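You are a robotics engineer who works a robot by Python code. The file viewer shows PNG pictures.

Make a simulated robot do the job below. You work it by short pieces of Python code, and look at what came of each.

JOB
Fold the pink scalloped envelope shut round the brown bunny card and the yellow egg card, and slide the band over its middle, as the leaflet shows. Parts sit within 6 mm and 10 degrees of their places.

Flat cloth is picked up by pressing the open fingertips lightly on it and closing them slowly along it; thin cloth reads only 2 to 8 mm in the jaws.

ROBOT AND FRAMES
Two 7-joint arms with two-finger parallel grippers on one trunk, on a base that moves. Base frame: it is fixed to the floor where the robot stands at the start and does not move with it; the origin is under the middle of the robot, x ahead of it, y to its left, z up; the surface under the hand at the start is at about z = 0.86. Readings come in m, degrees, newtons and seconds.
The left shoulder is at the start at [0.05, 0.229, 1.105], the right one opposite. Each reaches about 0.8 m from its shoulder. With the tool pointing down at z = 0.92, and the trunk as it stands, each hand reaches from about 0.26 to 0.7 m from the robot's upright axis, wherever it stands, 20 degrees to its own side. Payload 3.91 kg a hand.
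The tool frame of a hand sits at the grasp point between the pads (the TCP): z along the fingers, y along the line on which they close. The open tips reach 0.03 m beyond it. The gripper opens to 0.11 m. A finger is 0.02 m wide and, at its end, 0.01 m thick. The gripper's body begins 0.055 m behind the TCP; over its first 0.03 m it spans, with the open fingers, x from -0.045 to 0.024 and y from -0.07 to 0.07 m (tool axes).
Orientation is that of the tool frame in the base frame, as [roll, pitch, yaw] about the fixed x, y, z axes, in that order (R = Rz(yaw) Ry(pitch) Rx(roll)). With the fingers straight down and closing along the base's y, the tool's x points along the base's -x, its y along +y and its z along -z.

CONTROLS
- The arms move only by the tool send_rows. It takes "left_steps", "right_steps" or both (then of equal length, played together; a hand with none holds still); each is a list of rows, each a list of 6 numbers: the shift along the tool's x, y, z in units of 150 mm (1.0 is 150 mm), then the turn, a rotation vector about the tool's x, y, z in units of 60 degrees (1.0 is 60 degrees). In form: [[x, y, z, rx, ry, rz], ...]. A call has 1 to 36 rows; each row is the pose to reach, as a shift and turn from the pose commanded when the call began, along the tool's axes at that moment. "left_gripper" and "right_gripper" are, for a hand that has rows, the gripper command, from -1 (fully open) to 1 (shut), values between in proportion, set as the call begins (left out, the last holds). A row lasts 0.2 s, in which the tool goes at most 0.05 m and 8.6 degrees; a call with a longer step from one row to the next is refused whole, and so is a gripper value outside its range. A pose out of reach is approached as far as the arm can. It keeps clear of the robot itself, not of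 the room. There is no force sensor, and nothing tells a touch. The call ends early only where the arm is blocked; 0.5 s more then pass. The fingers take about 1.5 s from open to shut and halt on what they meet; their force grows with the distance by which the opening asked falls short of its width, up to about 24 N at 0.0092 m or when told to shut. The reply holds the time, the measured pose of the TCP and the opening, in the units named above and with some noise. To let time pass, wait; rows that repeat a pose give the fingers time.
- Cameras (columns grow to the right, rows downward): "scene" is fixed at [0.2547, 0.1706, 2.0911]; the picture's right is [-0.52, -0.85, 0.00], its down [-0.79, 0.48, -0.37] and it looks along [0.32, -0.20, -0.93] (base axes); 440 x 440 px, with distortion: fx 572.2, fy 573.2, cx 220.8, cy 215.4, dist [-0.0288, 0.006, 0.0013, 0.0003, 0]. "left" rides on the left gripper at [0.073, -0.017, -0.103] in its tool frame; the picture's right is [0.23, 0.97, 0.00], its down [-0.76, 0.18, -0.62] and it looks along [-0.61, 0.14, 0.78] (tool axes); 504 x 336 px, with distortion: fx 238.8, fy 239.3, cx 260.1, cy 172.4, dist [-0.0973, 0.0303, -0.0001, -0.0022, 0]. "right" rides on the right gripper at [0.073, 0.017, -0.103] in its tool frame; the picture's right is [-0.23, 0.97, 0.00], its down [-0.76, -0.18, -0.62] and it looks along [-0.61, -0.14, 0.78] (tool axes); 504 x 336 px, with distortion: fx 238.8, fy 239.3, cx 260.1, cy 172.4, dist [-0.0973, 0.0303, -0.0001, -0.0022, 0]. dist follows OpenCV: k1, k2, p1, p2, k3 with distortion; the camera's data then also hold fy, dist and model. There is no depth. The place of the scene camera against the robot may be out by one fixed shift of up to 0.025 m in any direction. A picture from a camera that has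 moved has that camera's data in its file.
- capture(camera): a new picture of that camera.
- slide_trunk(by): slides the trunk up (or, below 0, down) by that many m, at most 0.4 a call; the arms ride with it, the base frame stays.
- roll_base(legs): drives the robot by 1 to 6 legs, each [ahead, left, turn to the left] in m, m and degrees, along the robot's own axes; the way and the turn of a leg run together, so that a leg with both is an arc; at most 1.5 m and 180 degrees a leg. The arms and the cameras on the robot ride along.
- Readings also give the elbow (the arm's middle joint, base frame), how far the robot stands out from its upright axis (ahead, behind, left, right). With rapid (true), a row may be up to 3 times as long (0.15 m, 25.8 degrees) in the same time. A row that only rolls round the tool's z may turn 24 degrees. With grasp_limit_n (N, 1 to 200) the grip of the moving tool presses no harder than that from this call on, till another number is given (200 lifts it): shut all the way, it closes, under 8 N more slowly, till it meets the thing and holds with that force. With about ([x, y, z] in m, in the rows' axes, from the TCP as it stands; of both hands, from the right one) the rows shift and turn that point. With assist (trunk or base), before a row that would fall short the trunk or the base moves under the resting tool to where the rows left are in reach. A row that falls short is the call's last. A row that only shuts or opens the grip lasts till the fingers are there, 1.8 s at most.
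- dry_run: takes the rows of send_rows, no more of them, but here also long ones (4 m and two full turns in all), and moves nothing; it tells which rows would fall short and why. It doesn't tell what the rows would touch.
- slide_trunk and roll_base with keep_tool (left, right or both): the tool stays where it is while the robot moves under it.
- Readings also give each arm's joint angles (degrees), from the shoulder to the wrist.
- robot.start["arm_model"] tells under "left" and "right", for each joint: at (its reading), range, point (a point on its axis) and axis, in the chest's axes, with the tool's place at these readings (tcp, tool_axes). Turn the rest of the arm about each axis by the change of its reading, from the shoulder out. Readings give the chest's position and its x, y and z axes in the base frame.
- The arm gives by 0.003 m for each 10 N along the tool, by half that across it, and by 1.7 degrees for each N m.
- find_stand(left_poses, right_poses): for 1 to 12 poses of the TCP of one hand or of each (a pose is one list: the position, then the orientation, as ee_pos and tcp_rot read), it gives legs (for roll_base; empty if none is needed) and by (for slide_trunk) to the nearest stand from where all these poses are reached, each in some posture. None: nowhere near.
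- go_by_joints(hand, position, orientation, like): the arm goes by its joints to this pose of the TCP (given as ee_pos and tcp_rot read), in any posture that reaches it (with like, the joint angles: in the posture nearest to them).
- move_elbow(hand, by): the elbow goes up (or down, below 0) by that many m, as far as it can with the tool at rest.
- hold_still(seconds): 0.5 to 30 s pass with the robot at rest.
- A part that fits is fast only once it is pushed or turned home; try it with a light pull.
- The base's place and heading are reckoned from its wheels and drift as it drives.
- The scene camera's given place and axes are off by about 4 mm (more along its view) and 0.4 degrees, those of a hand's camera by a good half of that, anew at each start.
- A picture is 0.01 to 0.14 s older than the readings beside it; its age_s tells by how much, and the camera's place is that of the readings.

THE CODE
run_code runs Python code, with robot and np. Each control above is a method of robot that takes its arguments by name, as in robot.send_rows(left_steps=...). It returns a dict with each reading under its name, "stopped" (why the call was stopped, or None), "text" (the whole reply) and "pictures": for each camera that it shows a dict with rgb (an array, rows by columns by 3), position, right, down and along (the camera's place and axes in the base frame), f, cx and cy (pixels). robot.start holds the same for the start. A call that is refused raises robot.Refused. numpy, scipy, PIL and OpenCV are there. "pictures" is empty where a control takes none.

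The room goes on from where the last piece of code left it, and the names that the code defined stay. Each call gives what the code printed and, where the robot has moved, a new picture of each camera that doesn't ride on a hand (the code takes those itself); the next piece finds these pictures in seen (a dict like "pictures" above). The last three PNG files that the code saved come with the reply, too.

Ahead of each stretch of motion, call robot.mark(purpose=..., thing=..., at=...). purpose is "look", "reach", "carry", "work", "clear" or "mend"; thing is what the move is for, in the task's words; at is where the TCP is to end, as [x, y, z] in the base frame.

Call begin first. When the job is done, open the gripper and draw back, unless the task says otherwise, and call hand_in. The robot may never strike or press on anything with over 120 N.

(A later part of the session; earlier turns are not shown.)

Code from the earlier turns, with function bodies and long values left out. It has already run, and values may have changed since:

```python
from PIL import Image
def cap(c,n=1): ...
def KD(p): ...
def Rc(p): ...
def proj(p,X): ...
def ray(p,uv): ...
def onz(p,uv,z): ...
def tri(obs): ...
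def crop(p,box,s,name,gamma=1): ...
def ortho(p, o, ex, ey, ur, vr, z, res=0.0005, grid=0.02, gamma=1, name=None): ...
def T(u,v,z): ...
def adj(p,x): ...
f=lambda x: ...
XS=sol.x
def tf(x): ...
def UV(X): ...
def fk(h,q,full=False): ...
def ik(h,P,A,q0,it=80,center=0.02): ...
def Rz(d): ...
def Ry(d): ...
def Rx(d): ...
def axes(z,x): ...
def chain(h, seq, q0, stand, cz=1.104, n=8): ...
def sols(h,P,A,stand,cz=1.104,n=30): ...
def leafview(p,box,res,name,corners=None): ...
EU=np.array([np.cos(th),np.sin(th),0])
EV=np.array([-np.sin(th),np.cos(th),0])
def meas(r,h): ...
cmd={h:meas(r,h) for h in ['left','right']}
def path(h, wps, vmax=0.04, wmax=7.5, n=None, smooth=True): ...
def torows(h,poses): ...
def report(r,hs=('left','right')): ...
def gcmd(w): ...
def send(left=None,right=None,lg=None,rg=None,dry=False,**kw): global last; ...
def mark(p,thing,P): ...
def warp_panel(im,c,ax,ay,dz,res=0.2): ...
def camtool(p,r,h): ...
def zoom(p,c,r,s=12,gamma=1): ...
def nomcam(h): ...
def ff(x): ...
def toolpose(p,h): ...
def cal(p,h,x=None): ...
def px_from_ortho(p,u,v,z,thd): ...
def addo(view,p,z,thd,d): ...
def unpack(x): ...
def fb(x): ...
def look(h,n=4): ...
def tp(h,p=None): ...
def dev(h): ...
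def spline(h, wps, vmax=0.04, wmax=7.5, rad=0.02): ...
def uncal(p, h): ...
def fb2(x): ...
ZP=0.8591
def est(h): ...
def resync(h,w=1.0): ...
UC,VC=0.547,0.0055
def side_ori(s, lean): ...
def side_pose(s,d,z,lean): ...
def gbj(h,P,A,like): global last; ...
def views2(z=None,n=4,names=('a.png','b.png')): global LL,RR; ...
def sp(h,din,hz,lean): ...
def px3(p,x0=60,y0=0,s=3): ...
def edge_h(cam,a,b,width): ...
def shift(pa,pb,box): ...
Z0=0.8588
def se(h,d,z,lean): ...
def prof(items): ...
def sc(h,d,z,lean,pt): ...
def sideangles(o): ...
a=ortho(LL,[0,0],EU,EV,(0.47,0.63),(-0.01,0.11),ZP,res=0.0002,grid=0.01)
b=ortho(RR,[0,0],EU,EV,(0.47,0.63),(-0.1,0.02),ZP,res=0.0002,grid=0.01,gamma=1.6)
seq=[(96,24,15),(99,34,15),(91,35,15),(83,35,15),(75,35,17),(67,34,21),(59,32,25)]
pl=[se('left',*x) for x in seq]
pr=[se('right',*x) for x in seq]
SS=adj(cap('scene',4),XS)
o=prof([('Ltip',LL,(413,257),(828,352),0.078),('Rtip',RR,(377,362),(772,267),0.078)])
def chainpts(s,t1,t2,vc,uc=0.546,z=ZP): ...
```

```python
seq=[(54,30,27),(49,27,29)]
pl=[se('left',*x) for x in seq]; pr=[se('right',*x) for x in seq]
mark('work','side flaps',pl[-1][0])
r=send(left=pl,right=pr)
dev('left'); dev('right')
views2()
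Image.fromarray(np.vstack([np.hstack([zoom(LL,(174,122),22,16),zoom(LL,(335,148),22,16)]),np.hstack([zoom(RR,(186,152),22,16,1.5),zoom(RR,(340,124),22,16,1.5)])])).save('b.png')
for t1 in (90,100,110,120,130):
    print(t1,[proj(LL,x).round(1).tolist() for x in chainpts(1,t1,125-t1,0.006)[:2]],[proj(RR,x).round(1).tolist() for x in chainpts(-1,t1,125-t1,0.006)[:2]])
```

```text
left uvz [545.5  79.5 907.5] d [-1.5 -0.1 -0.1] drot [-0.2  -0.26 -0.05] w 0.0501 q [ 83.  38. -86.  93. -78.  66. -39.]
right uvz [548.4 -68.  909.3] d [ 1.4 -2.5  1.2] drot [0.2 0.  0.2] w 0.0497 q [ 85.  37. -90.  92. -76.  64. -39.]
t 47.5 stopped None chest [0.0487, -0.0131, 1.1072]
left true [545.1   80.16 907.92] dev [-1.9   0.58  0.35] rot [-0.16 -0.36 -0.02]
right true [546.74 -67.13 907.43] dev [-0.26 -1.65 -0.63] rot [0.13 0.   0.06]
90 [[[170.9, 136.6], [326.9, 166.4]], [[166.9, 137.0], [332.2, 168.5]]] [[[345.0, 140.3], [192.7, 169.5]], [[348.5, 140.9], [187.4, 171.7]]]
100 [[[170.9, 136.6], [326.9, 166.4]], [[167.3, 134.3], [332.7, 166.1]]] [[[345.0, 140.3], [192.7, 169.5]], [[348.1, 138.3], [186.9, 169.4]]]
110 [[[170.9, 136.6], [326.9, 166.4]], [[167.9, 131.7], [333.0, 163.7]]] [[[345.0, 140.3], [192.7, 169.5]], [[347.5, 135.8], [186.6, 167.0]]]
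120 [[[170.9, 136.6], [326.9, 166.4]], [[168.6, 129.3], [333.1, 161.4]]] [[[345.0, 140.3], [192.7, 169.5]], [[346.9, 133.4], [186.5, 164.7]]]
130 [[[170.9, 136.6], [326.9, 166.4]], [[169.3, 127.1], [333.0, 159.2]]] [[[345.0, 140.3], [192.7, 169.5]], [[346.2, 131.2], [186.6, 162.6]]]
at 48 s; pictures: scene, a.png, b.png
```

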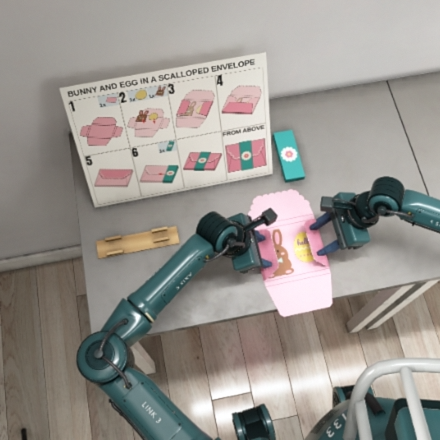

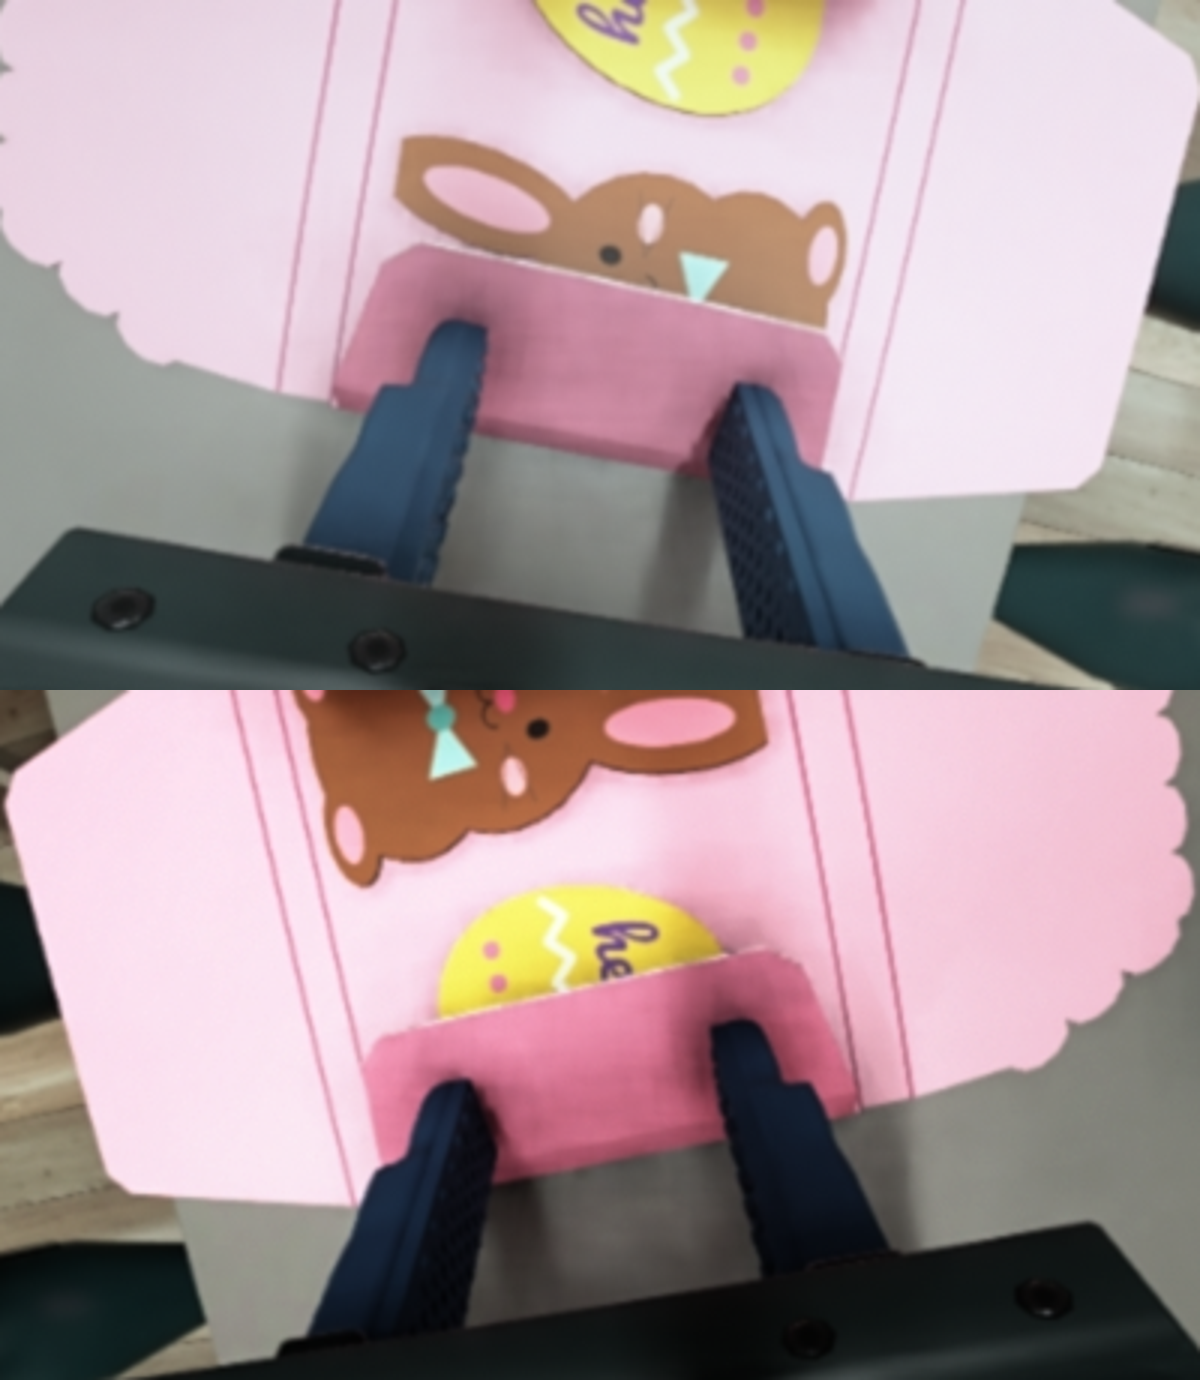

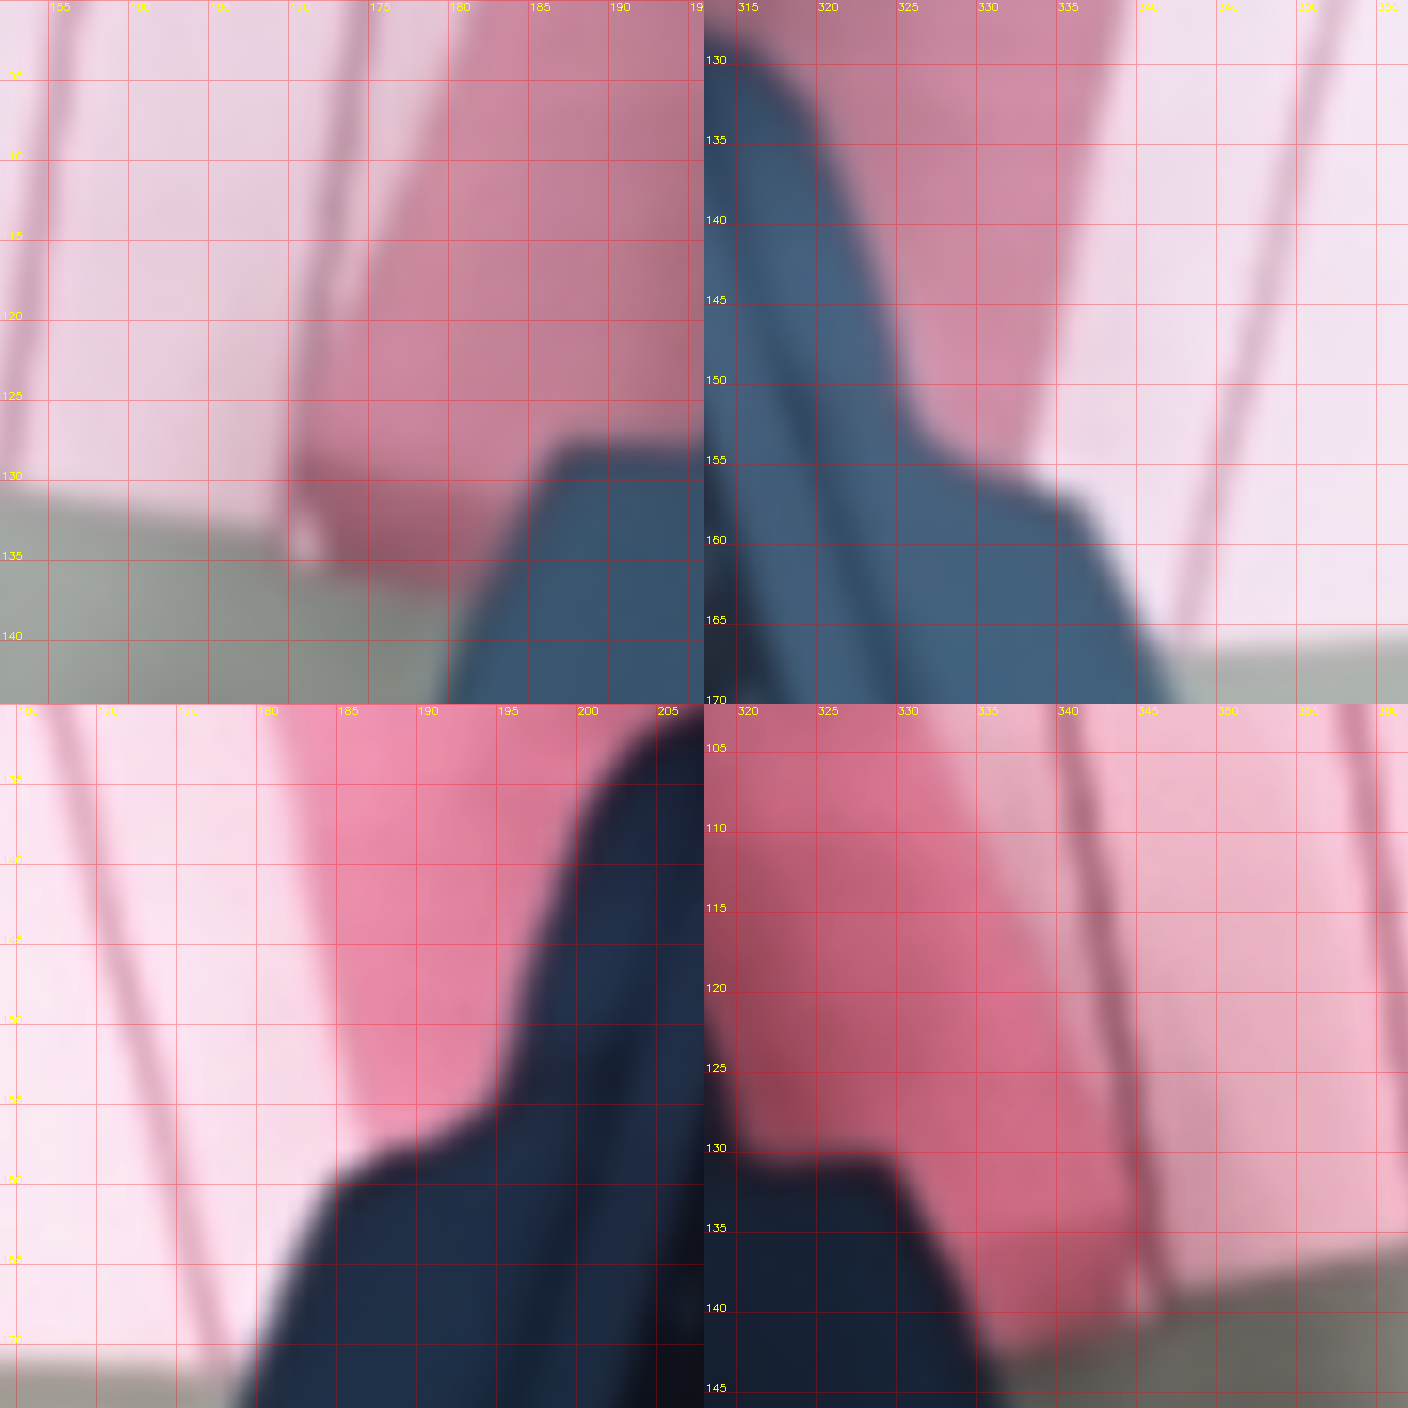

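```python
o=prof([('Ltip',LL,(419,242),(826,331),0.078),('Rtip',RR,(381,345),(766,257),0.078)])
TE=np.array([-0.0100,0,0.0310])
seq=[(60,18,33),(53,18,36),(46,16.5,38)]
pl=[sc('left',*x,TE) for x in seq]; pr=[sc('right',*x,TE) for x in seq]
mark('work','side flaps',pl[-1][0])
r=send(left=pl,right=pr)
dev('left'); dev('right')
views2()
for t1 in (100,110,120,130,140):
    print(t1,[proj(LL,x).round(1).tolist() for x in chainpts(1,t1,125-t1,0.006)[:2]],[proj(RR,x).round(1).tolist() for x in chainpts(-1,t1,125-t1,0.006)[:2]])
Image.fromarray(np.vstack([np.hstack([zoom(LL,(255,165),32,11)]),np.hstack([zoom(RR,(262,168),32,11,1.5)])])).save('b.png')
```

```text
Ltip [[584.7, 45.4, 896.4], [506.7, 44.8, 896.4]]
Rtip [[507.0, -32.1, 892.8], [585.0, -31.9, 892.8]]
left uvz [545.3  63.7 905.9] d [-1.7 -0.3  0.5] drot [-0.2  -0.24 -0.11] w 0.0499 q [ 79.  38. -84.  92. -74.  60. -44.]
right uvz [547.  -52.6 905.4] d [ 0.  -2.7 -0.5] drot [ 0.1  -0.24  0.02] w 0.0497 q [ 82.  38. -88.  92. -71.  57. -44.]
t 48.6 stopped None chest [0.0497, -0.0146, 1.1075]
left true [545.74  63.51 907.36] dev [-1.26 -0.49  1.97] rot [ 0.   -0.33 -0.17]
right true [546.13 -50.78 905.91] dev [-0.87 -0.87  0.02] rot [ 0.06 -0.17  0.17]
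100 [[[165.6, 171.1], [322.2, 197.5]], [[162.2, 168.6], [328.1, 196.8]]] [[[351.9, 173.2], [198.0, 199.7]], [[355.1, 171.0], [192.2, 199.1]]]
110 [[[165.6, 171.1], [322.2, 197.5]], [[162.8, 166.1], [328.2, 194.4]]] [[[351.9, 173.2], [198.0, 199.7]], [[354.5, 168.4], [192.1, 196.7]]]
120 [[[165.6, 171.1], [322.2, 197.5]], [[163.5, 163.7], [328.2, 192.1]]] [[[351.9, 173.2], [198.0, 199.7]], [[353.8, 166.1], [192.1, 194.4]]]
130 [[[165.6, 171.1], [322.2, 197.5]], [[164.3, 161.5], [327.9, 190.0]]] [[[351.9, 173.2], [198.0, 199.7]], [[353.0, 164.0], [192.3, 192.4]]]
140 [[[165.6, 171.1], [322.2, 197.5]], [[165.1, 159.7], [327.5, 188.1]]] [[[351.9, 173.2], [198.0, 199.7]], [[352.3, 162.2], [192.7, 190.5]]]
at 49 s; pictures: scene, a.png, b.png
```

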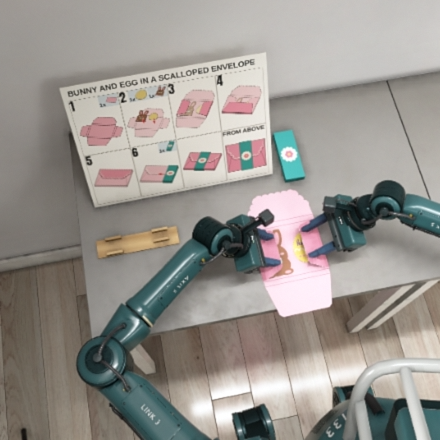

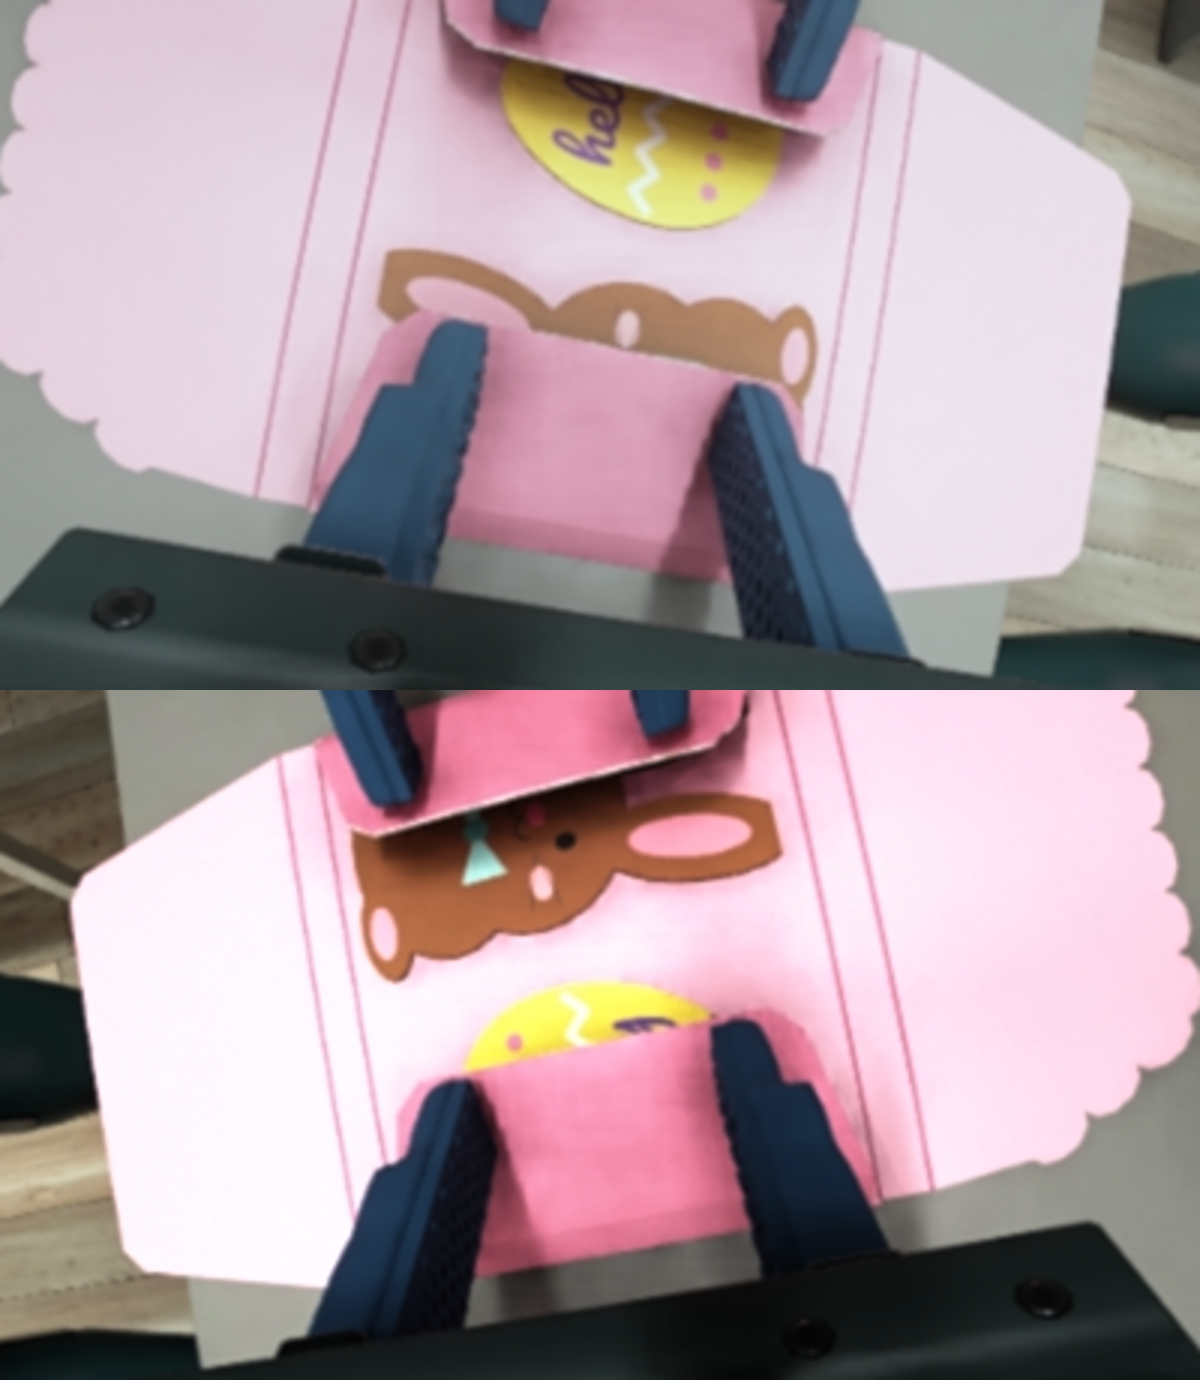

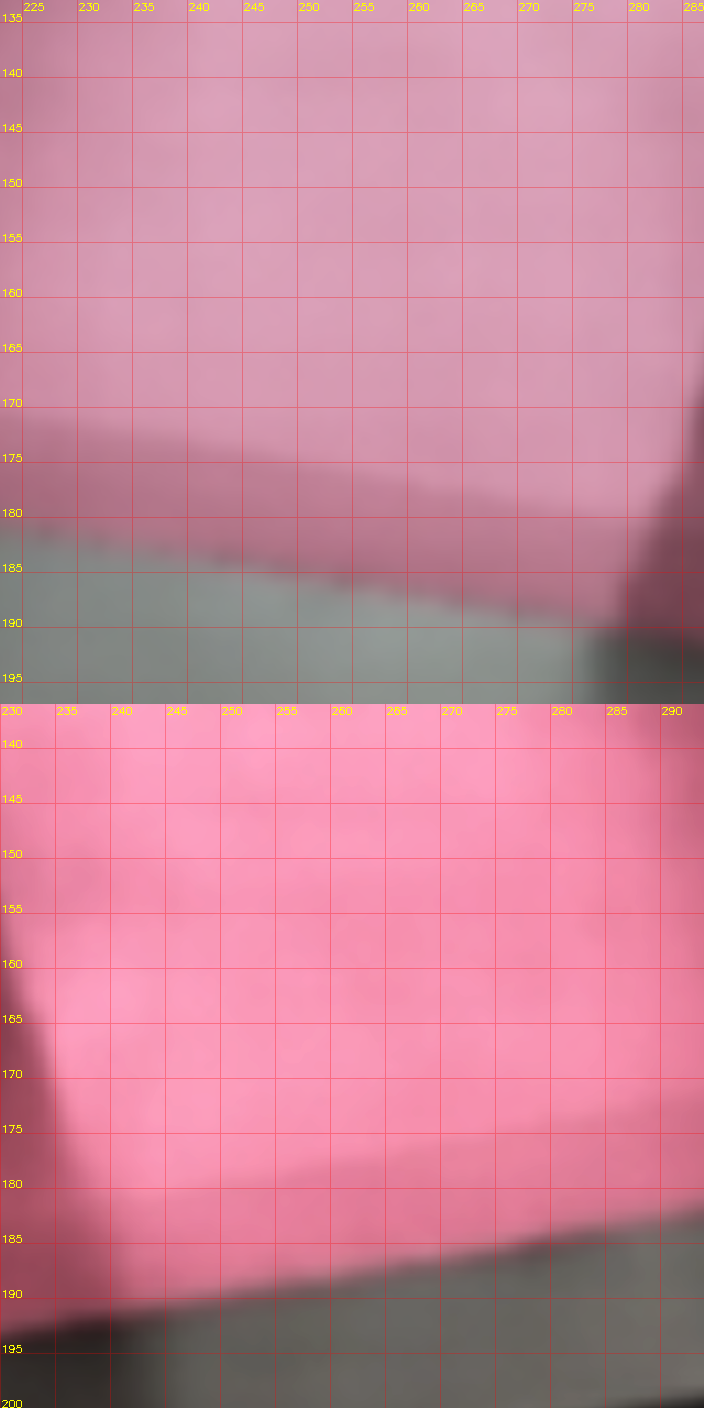

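```python
def tri3(obs):
    X,e=tri(obs); return (UV(X)*1e3).round(1),e
print('Ltip',tri3([(LL,px3((418,312))),(RR,px3((716,55)))]))
print('Rtip',tri3([(RR,px3((768,317))),(LL,px3((477,46)))]))
o=prof([('Ltip',RR,(379,146),(716,55),0.078),('Rtip',LL,(477,46),(826,137),0.078)])
for h in cmd:
    P,A=tp(h); print(h,(P+A@TE)*1e3)
for seq in ([(38,17,40),(30,17,40),(23,17,40)],[(40,16,36),(36,12,32),(34,6,28)],[(40,16,36),(36,12,30),(34,6,24)]):
    send(left=[sc('left',*x,TE) for x in seq],right=[sc('right',*x,TE) for x in seq],dry=True)
```

```text
Ltip (array([585.2,  35.6, 884.1]), [array([1. , 0.2]), array([ 0.9, -0.3])])
Rtip (array([584.4, -22. , 884.2]), [array([ 0.2, -0. ]), array([0.2, 0.1])])
Ltip [[507.0, 36.5, 881.2], [585.0, 37.3, 881.2]]
Rtip [[584.6, -22.2, 883.8], [506.6, -22.2, 883.8]]
left [545.88648433  52.30877351 876.7713508 ]
right [546.19179566 -39.53904395 875.33638976]
3 rows: every row is in reach
3 rows: every row is in reach
3 rows: every row is in reach
at 49 s; pictures: scene
```

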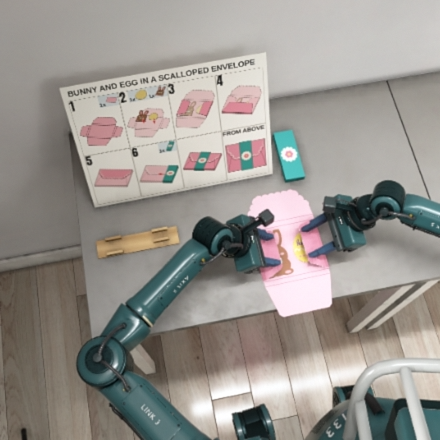

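```python
seq=[(39,17,39),(32,17.5,40),(27.5,17.5,40)]
pl=[sc('left',*x,TE) for x in seq]; pr=[sc('right',*x,TE) for x in seq]
mark('work','side flaps',pl[-1][0])
r=send(left=pl,right=pr)
def tes():
    for h in cmd:
        P,A=tp(h); print(h,'TE',((P+A@TE)*1e3).round(1))
tes()
views2()
Image.fromarray(np.hstack([zoom(LL,(262,135),55,7),zoom(RR,(260,138),55,7,1.3)])).save('b.png')
```

```text
left uvz [547.7  46.5 906.7] d [ 0.7 -0.   0.7] drot [-0.   -0.31 -0.24] w 0.0499 q [ 78.  36. -84.  92. -74.  58. -43.]
right uvz [547.5 -33.4 906.4] d [ 0.5 -1.  -0.1] drot [-0.2  -0.31 -0.06] w 0.0498 q [ 81.  36. -87.  91. -72.  56. -43.]
t 49.6 stopped None chest [0.0498, -0.0147, 1.1075]
left TE [546.8  33.2 876.6]
right TE [546.7 -19.8 874.9]
at 50 s; pictures: scene, a.png, b.png
```

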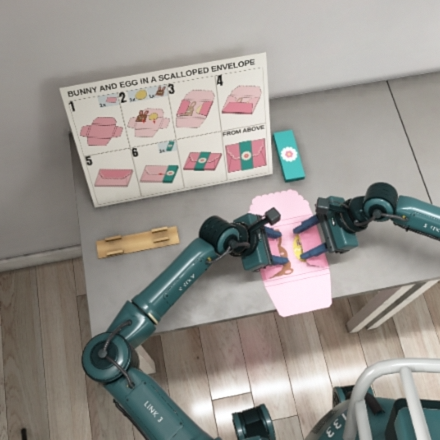

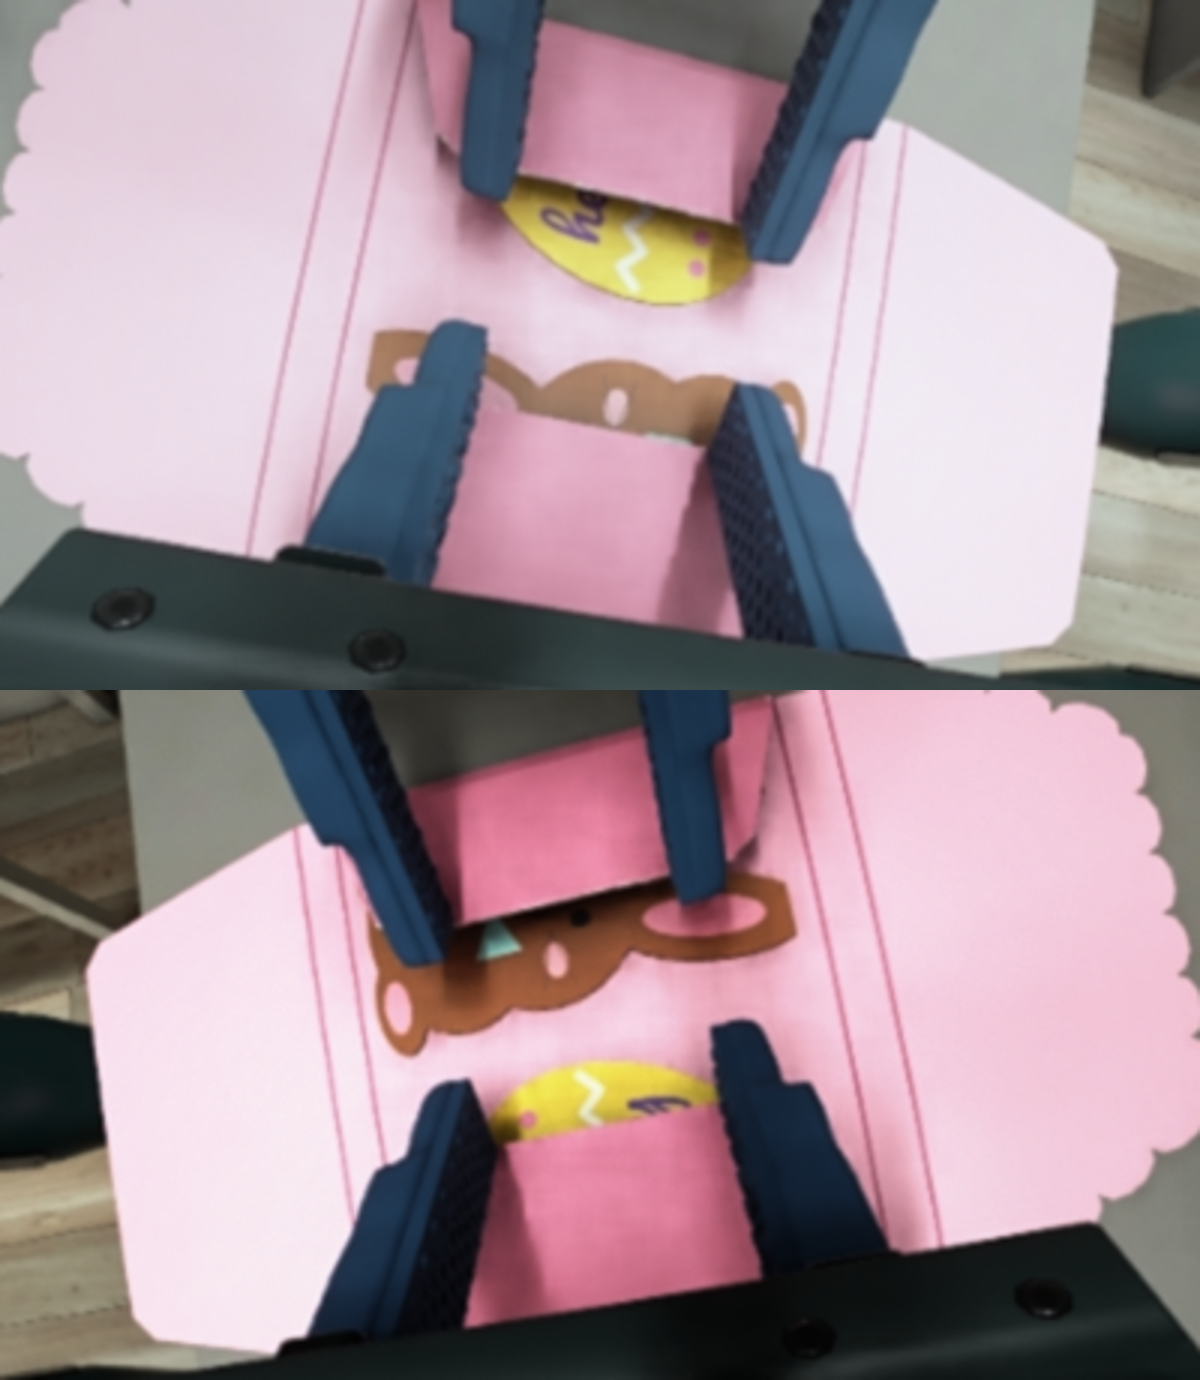

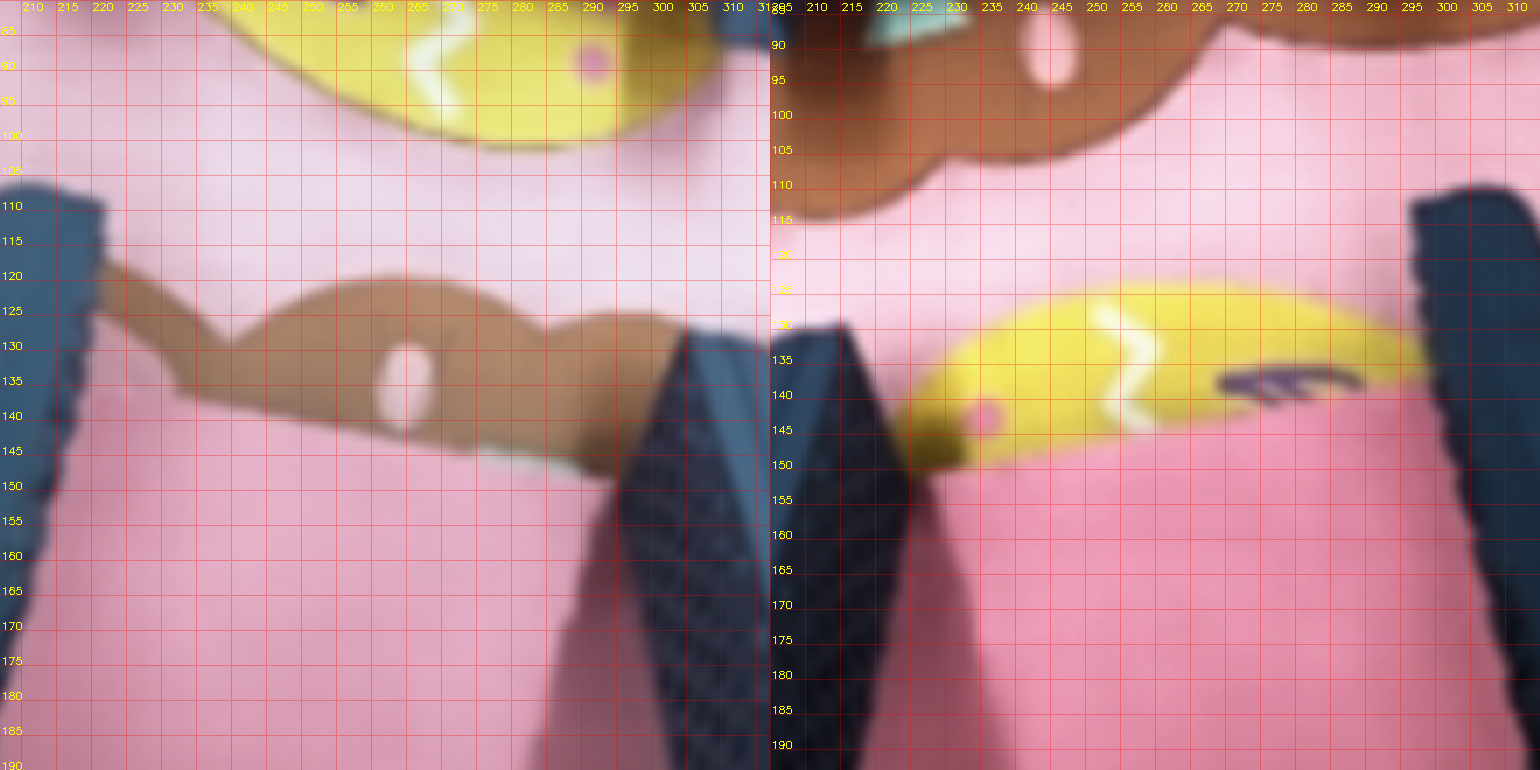

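```python
seq=[(25.3,17.3,40.5),(23.6,17,41)]
pl=[sc('left',*x,TE) for x in seq]; pr=[sc('right',*x,TE) for x in seq]
mark('work','side flaps',pl[-1][0])
r=send(left=pl,right=pr)
tes()
views2()
Image.fromarray(np.hstack([zoom(LL,(262,135),55,7),zoom(RR,(260,138),55,7,1.3)])).save('b.png')
```

```text
left uvz [546.9  42.7 905.3] d [-0.1 -0.5  0. ] drot [ 0.2  -0.15 -0.07] w 0.0501 q [ 78.  36. -83.  91. -73.  57. -44.]
right uvz [547.9 -30.5 905.7] d [ 0.9 -1.4 -0.1] drot [0.  0.  0.2] w 0.0501 q [ 80.  36. -87.  91. -71.  55. -44.]
t 50.4 stopped None chest [0.0498, -0.0147, 1.1075]
left TE [547.2  28.8 876.6]
right TE [545.4 -16.1 875.5]
at 50 s; pictures: scene, a.png, b.png
```

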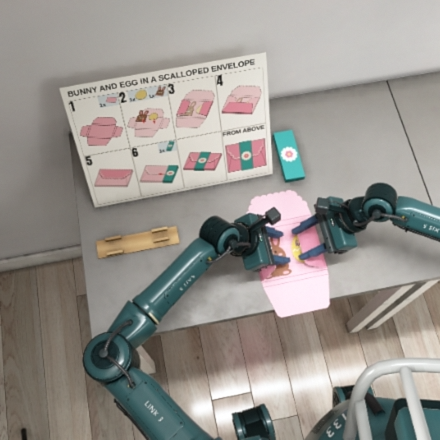

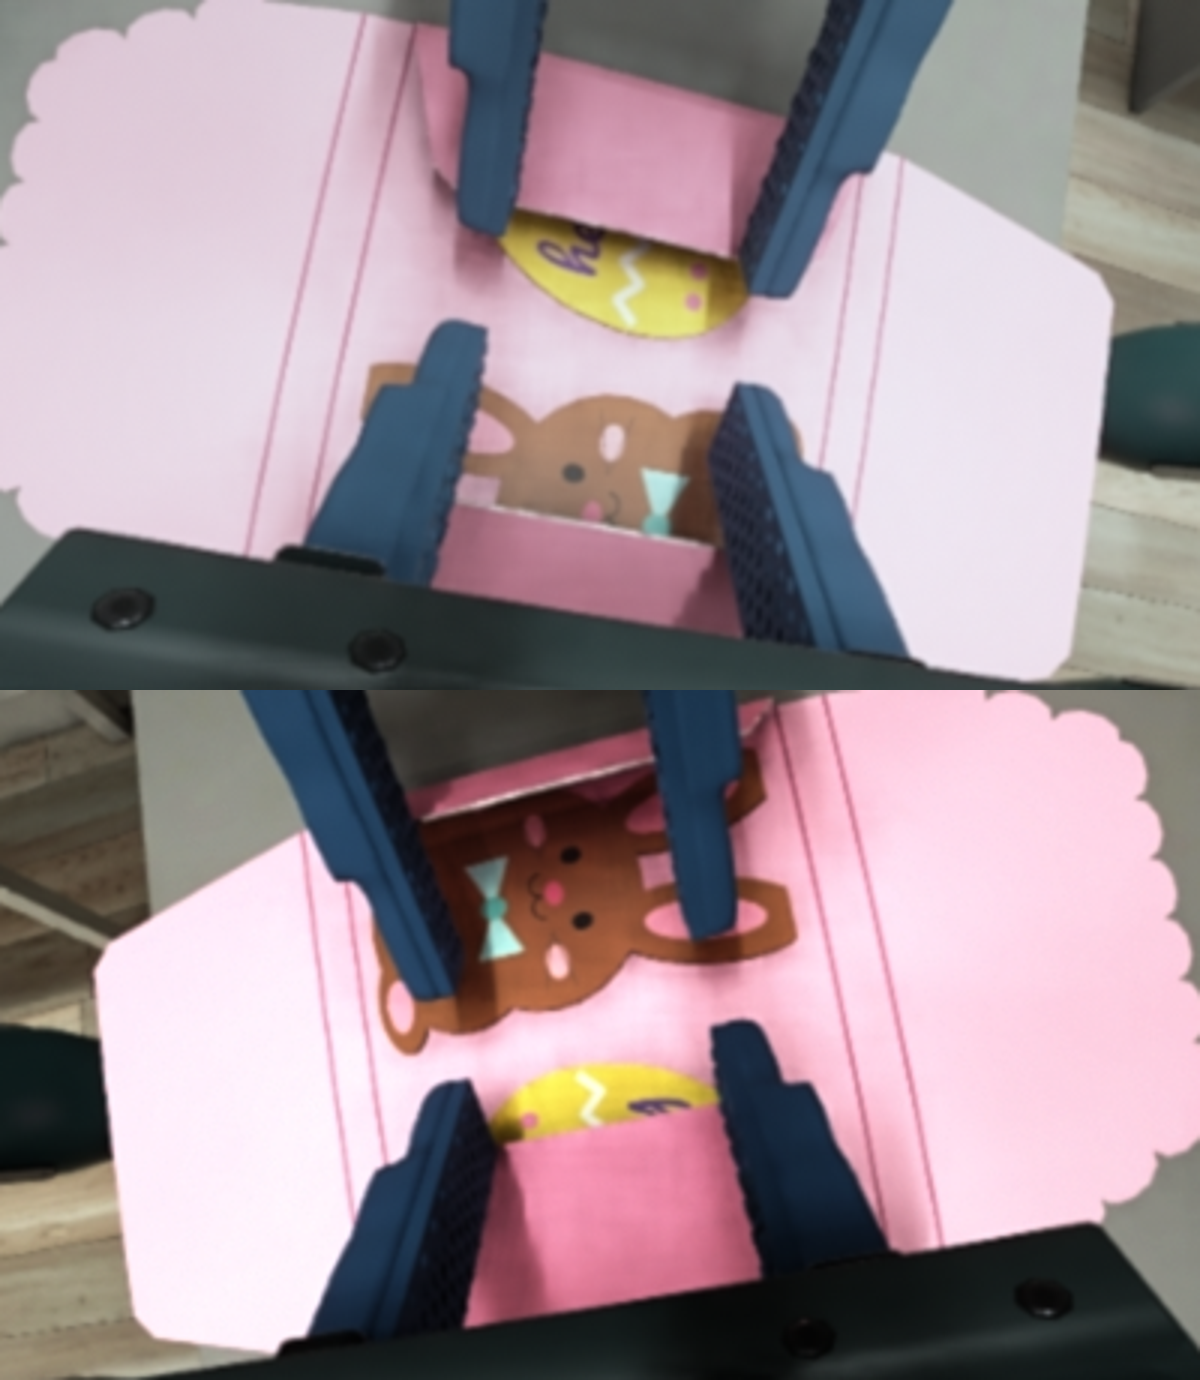

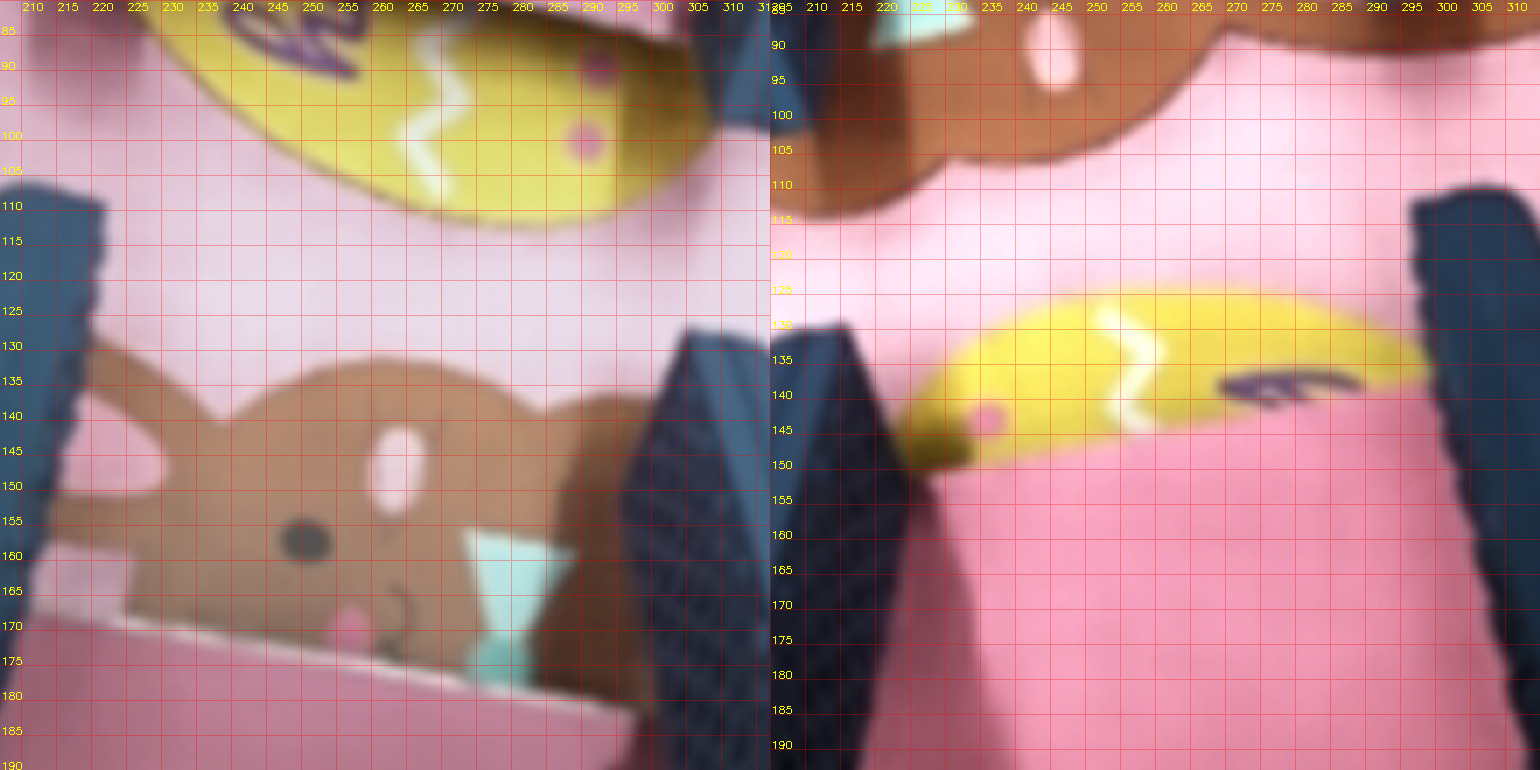

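```python
def tri_line(obs):
    # a line along EU seen at pixels in several cameras -> (v,z)
    A=[];b=[]
    for p,uv in obs:
        d=UV(ray(p,uv)[0]); c=UV(p['position']); n=np.array([-d[2],d[1]]); n/=np.linalg.norm(n); A.append(n); b.append(n@c[1:])
    return (np.linalg.lstsq(np.array(A),np.array(b),rcond=None)[0]*1e3).round(1)
print('Ltip',tri_line([(LL,(260,175.5)),(RR,px3((550,97)))]))
print('Rtip',tri_line([(RR,(260,144.3)),(LL,px3((620,231)))]))
a=ortho(LL,[0,0],EU,EV,(0.46,0.64),(-0.09,0.09),ZP,res=0.00025,grid=0.01); b=ortho(RR,[0,0],EU,EV,(0.46,0.64),(-0.07,0.11),ZP,res=0.00025,grid=0.01,gamma=1.2)
Image.fromarray(np.hstack([a,b])).save('b.png')
print('bow',tri3([(LL,(276.6,175)),(RR,px3((494,216)))]),'cheek',tri3([(LL,(261.7,147.3)),(RR,px3((557,272)))]))
```

```text
Ltip [ 49.6 900.6]
Rtip [-15.4 880.8]
bow (array([527.5,  45.7, 866.5]), [array([2. , 0.3]), array([ 1.9, -0.3])]) cheek (array([540.7,  28.4, 865.6]), [array([2.4, 0.3]), array([ 2.3, -0.5])])
at 50 s; pictures: b.png
```

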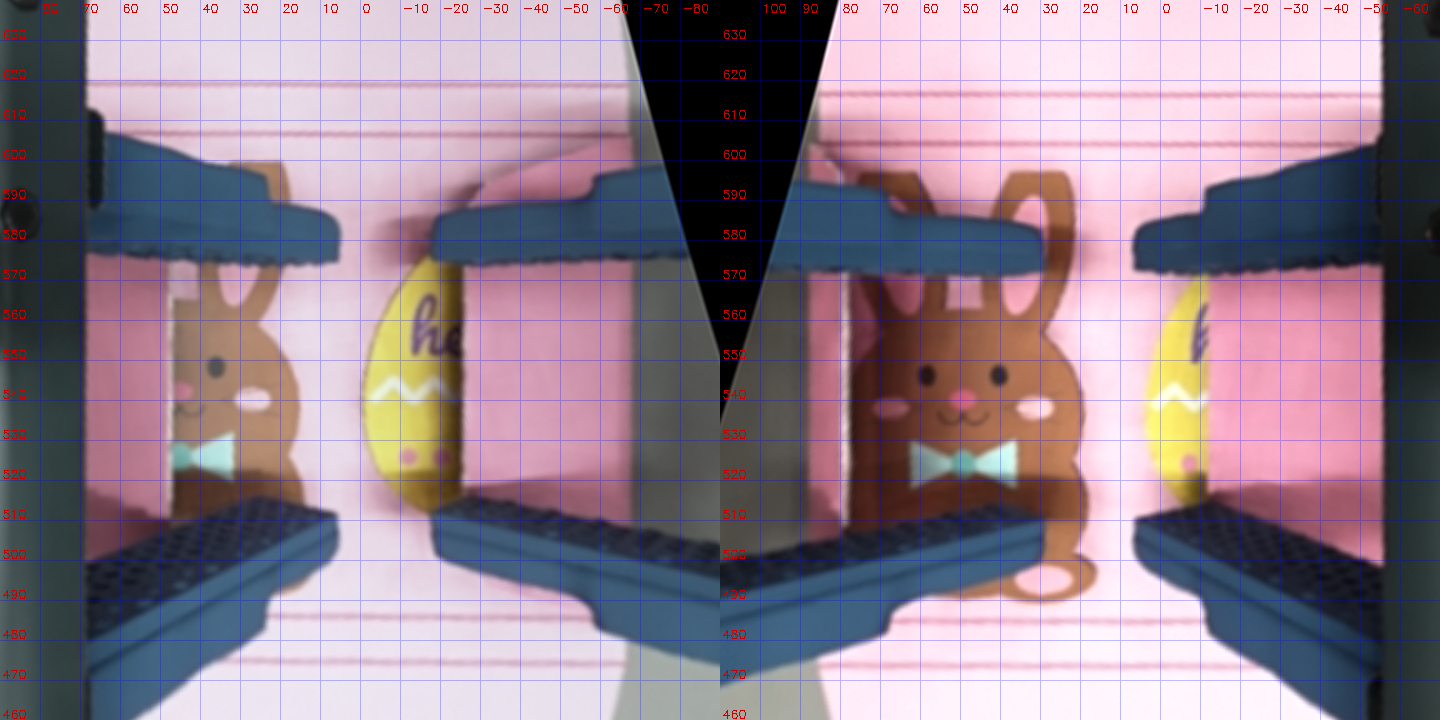

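```python
VE=0.0098
OFF={'left':np.array([0,0.0008,-0.0008]),'right':np.array([0,0.0005,0])}
for h in cmd: print(h,(cmd[h][0]+cmd[h][1]@TE-OFF[h]-[UC,VE,Z0])*1e3)
pl=[sc('left',*x,TE) for x in [(15.5,16.5,37),(13,10,36),(12.5,4,36),(12.5,0.5,36),(12.5,-1.5,36)]]
mark('work','envelope (hold it down)',pl[-1][0])
r=send(left=pl)
tes()
views2()
Image.fromarray(np.hstack([zoom(LL,(262,135),55,7),zoom(RR,(260,138),55,7,1.3)])).save('b.png')
```

```text
left [ 0.  19.8 17.3]
right [  0.  -26.6  17. ]
left uvz [546.1  31.7 892.6] d [-0.9 -1.6  5.1] drot [-0.2  -0.32 -0.06] w 0.0501 q [ 79.  33. -86.  90. -77.  58. -40.]
t 51.6 stopped None chest [0.0494, -0.0145, 1.1077]
left TE [546.1  21.2 861.8]
right TE [545.3 -16.3 875.7]
at 52 s; pictures: scene, a.png, b.png
```

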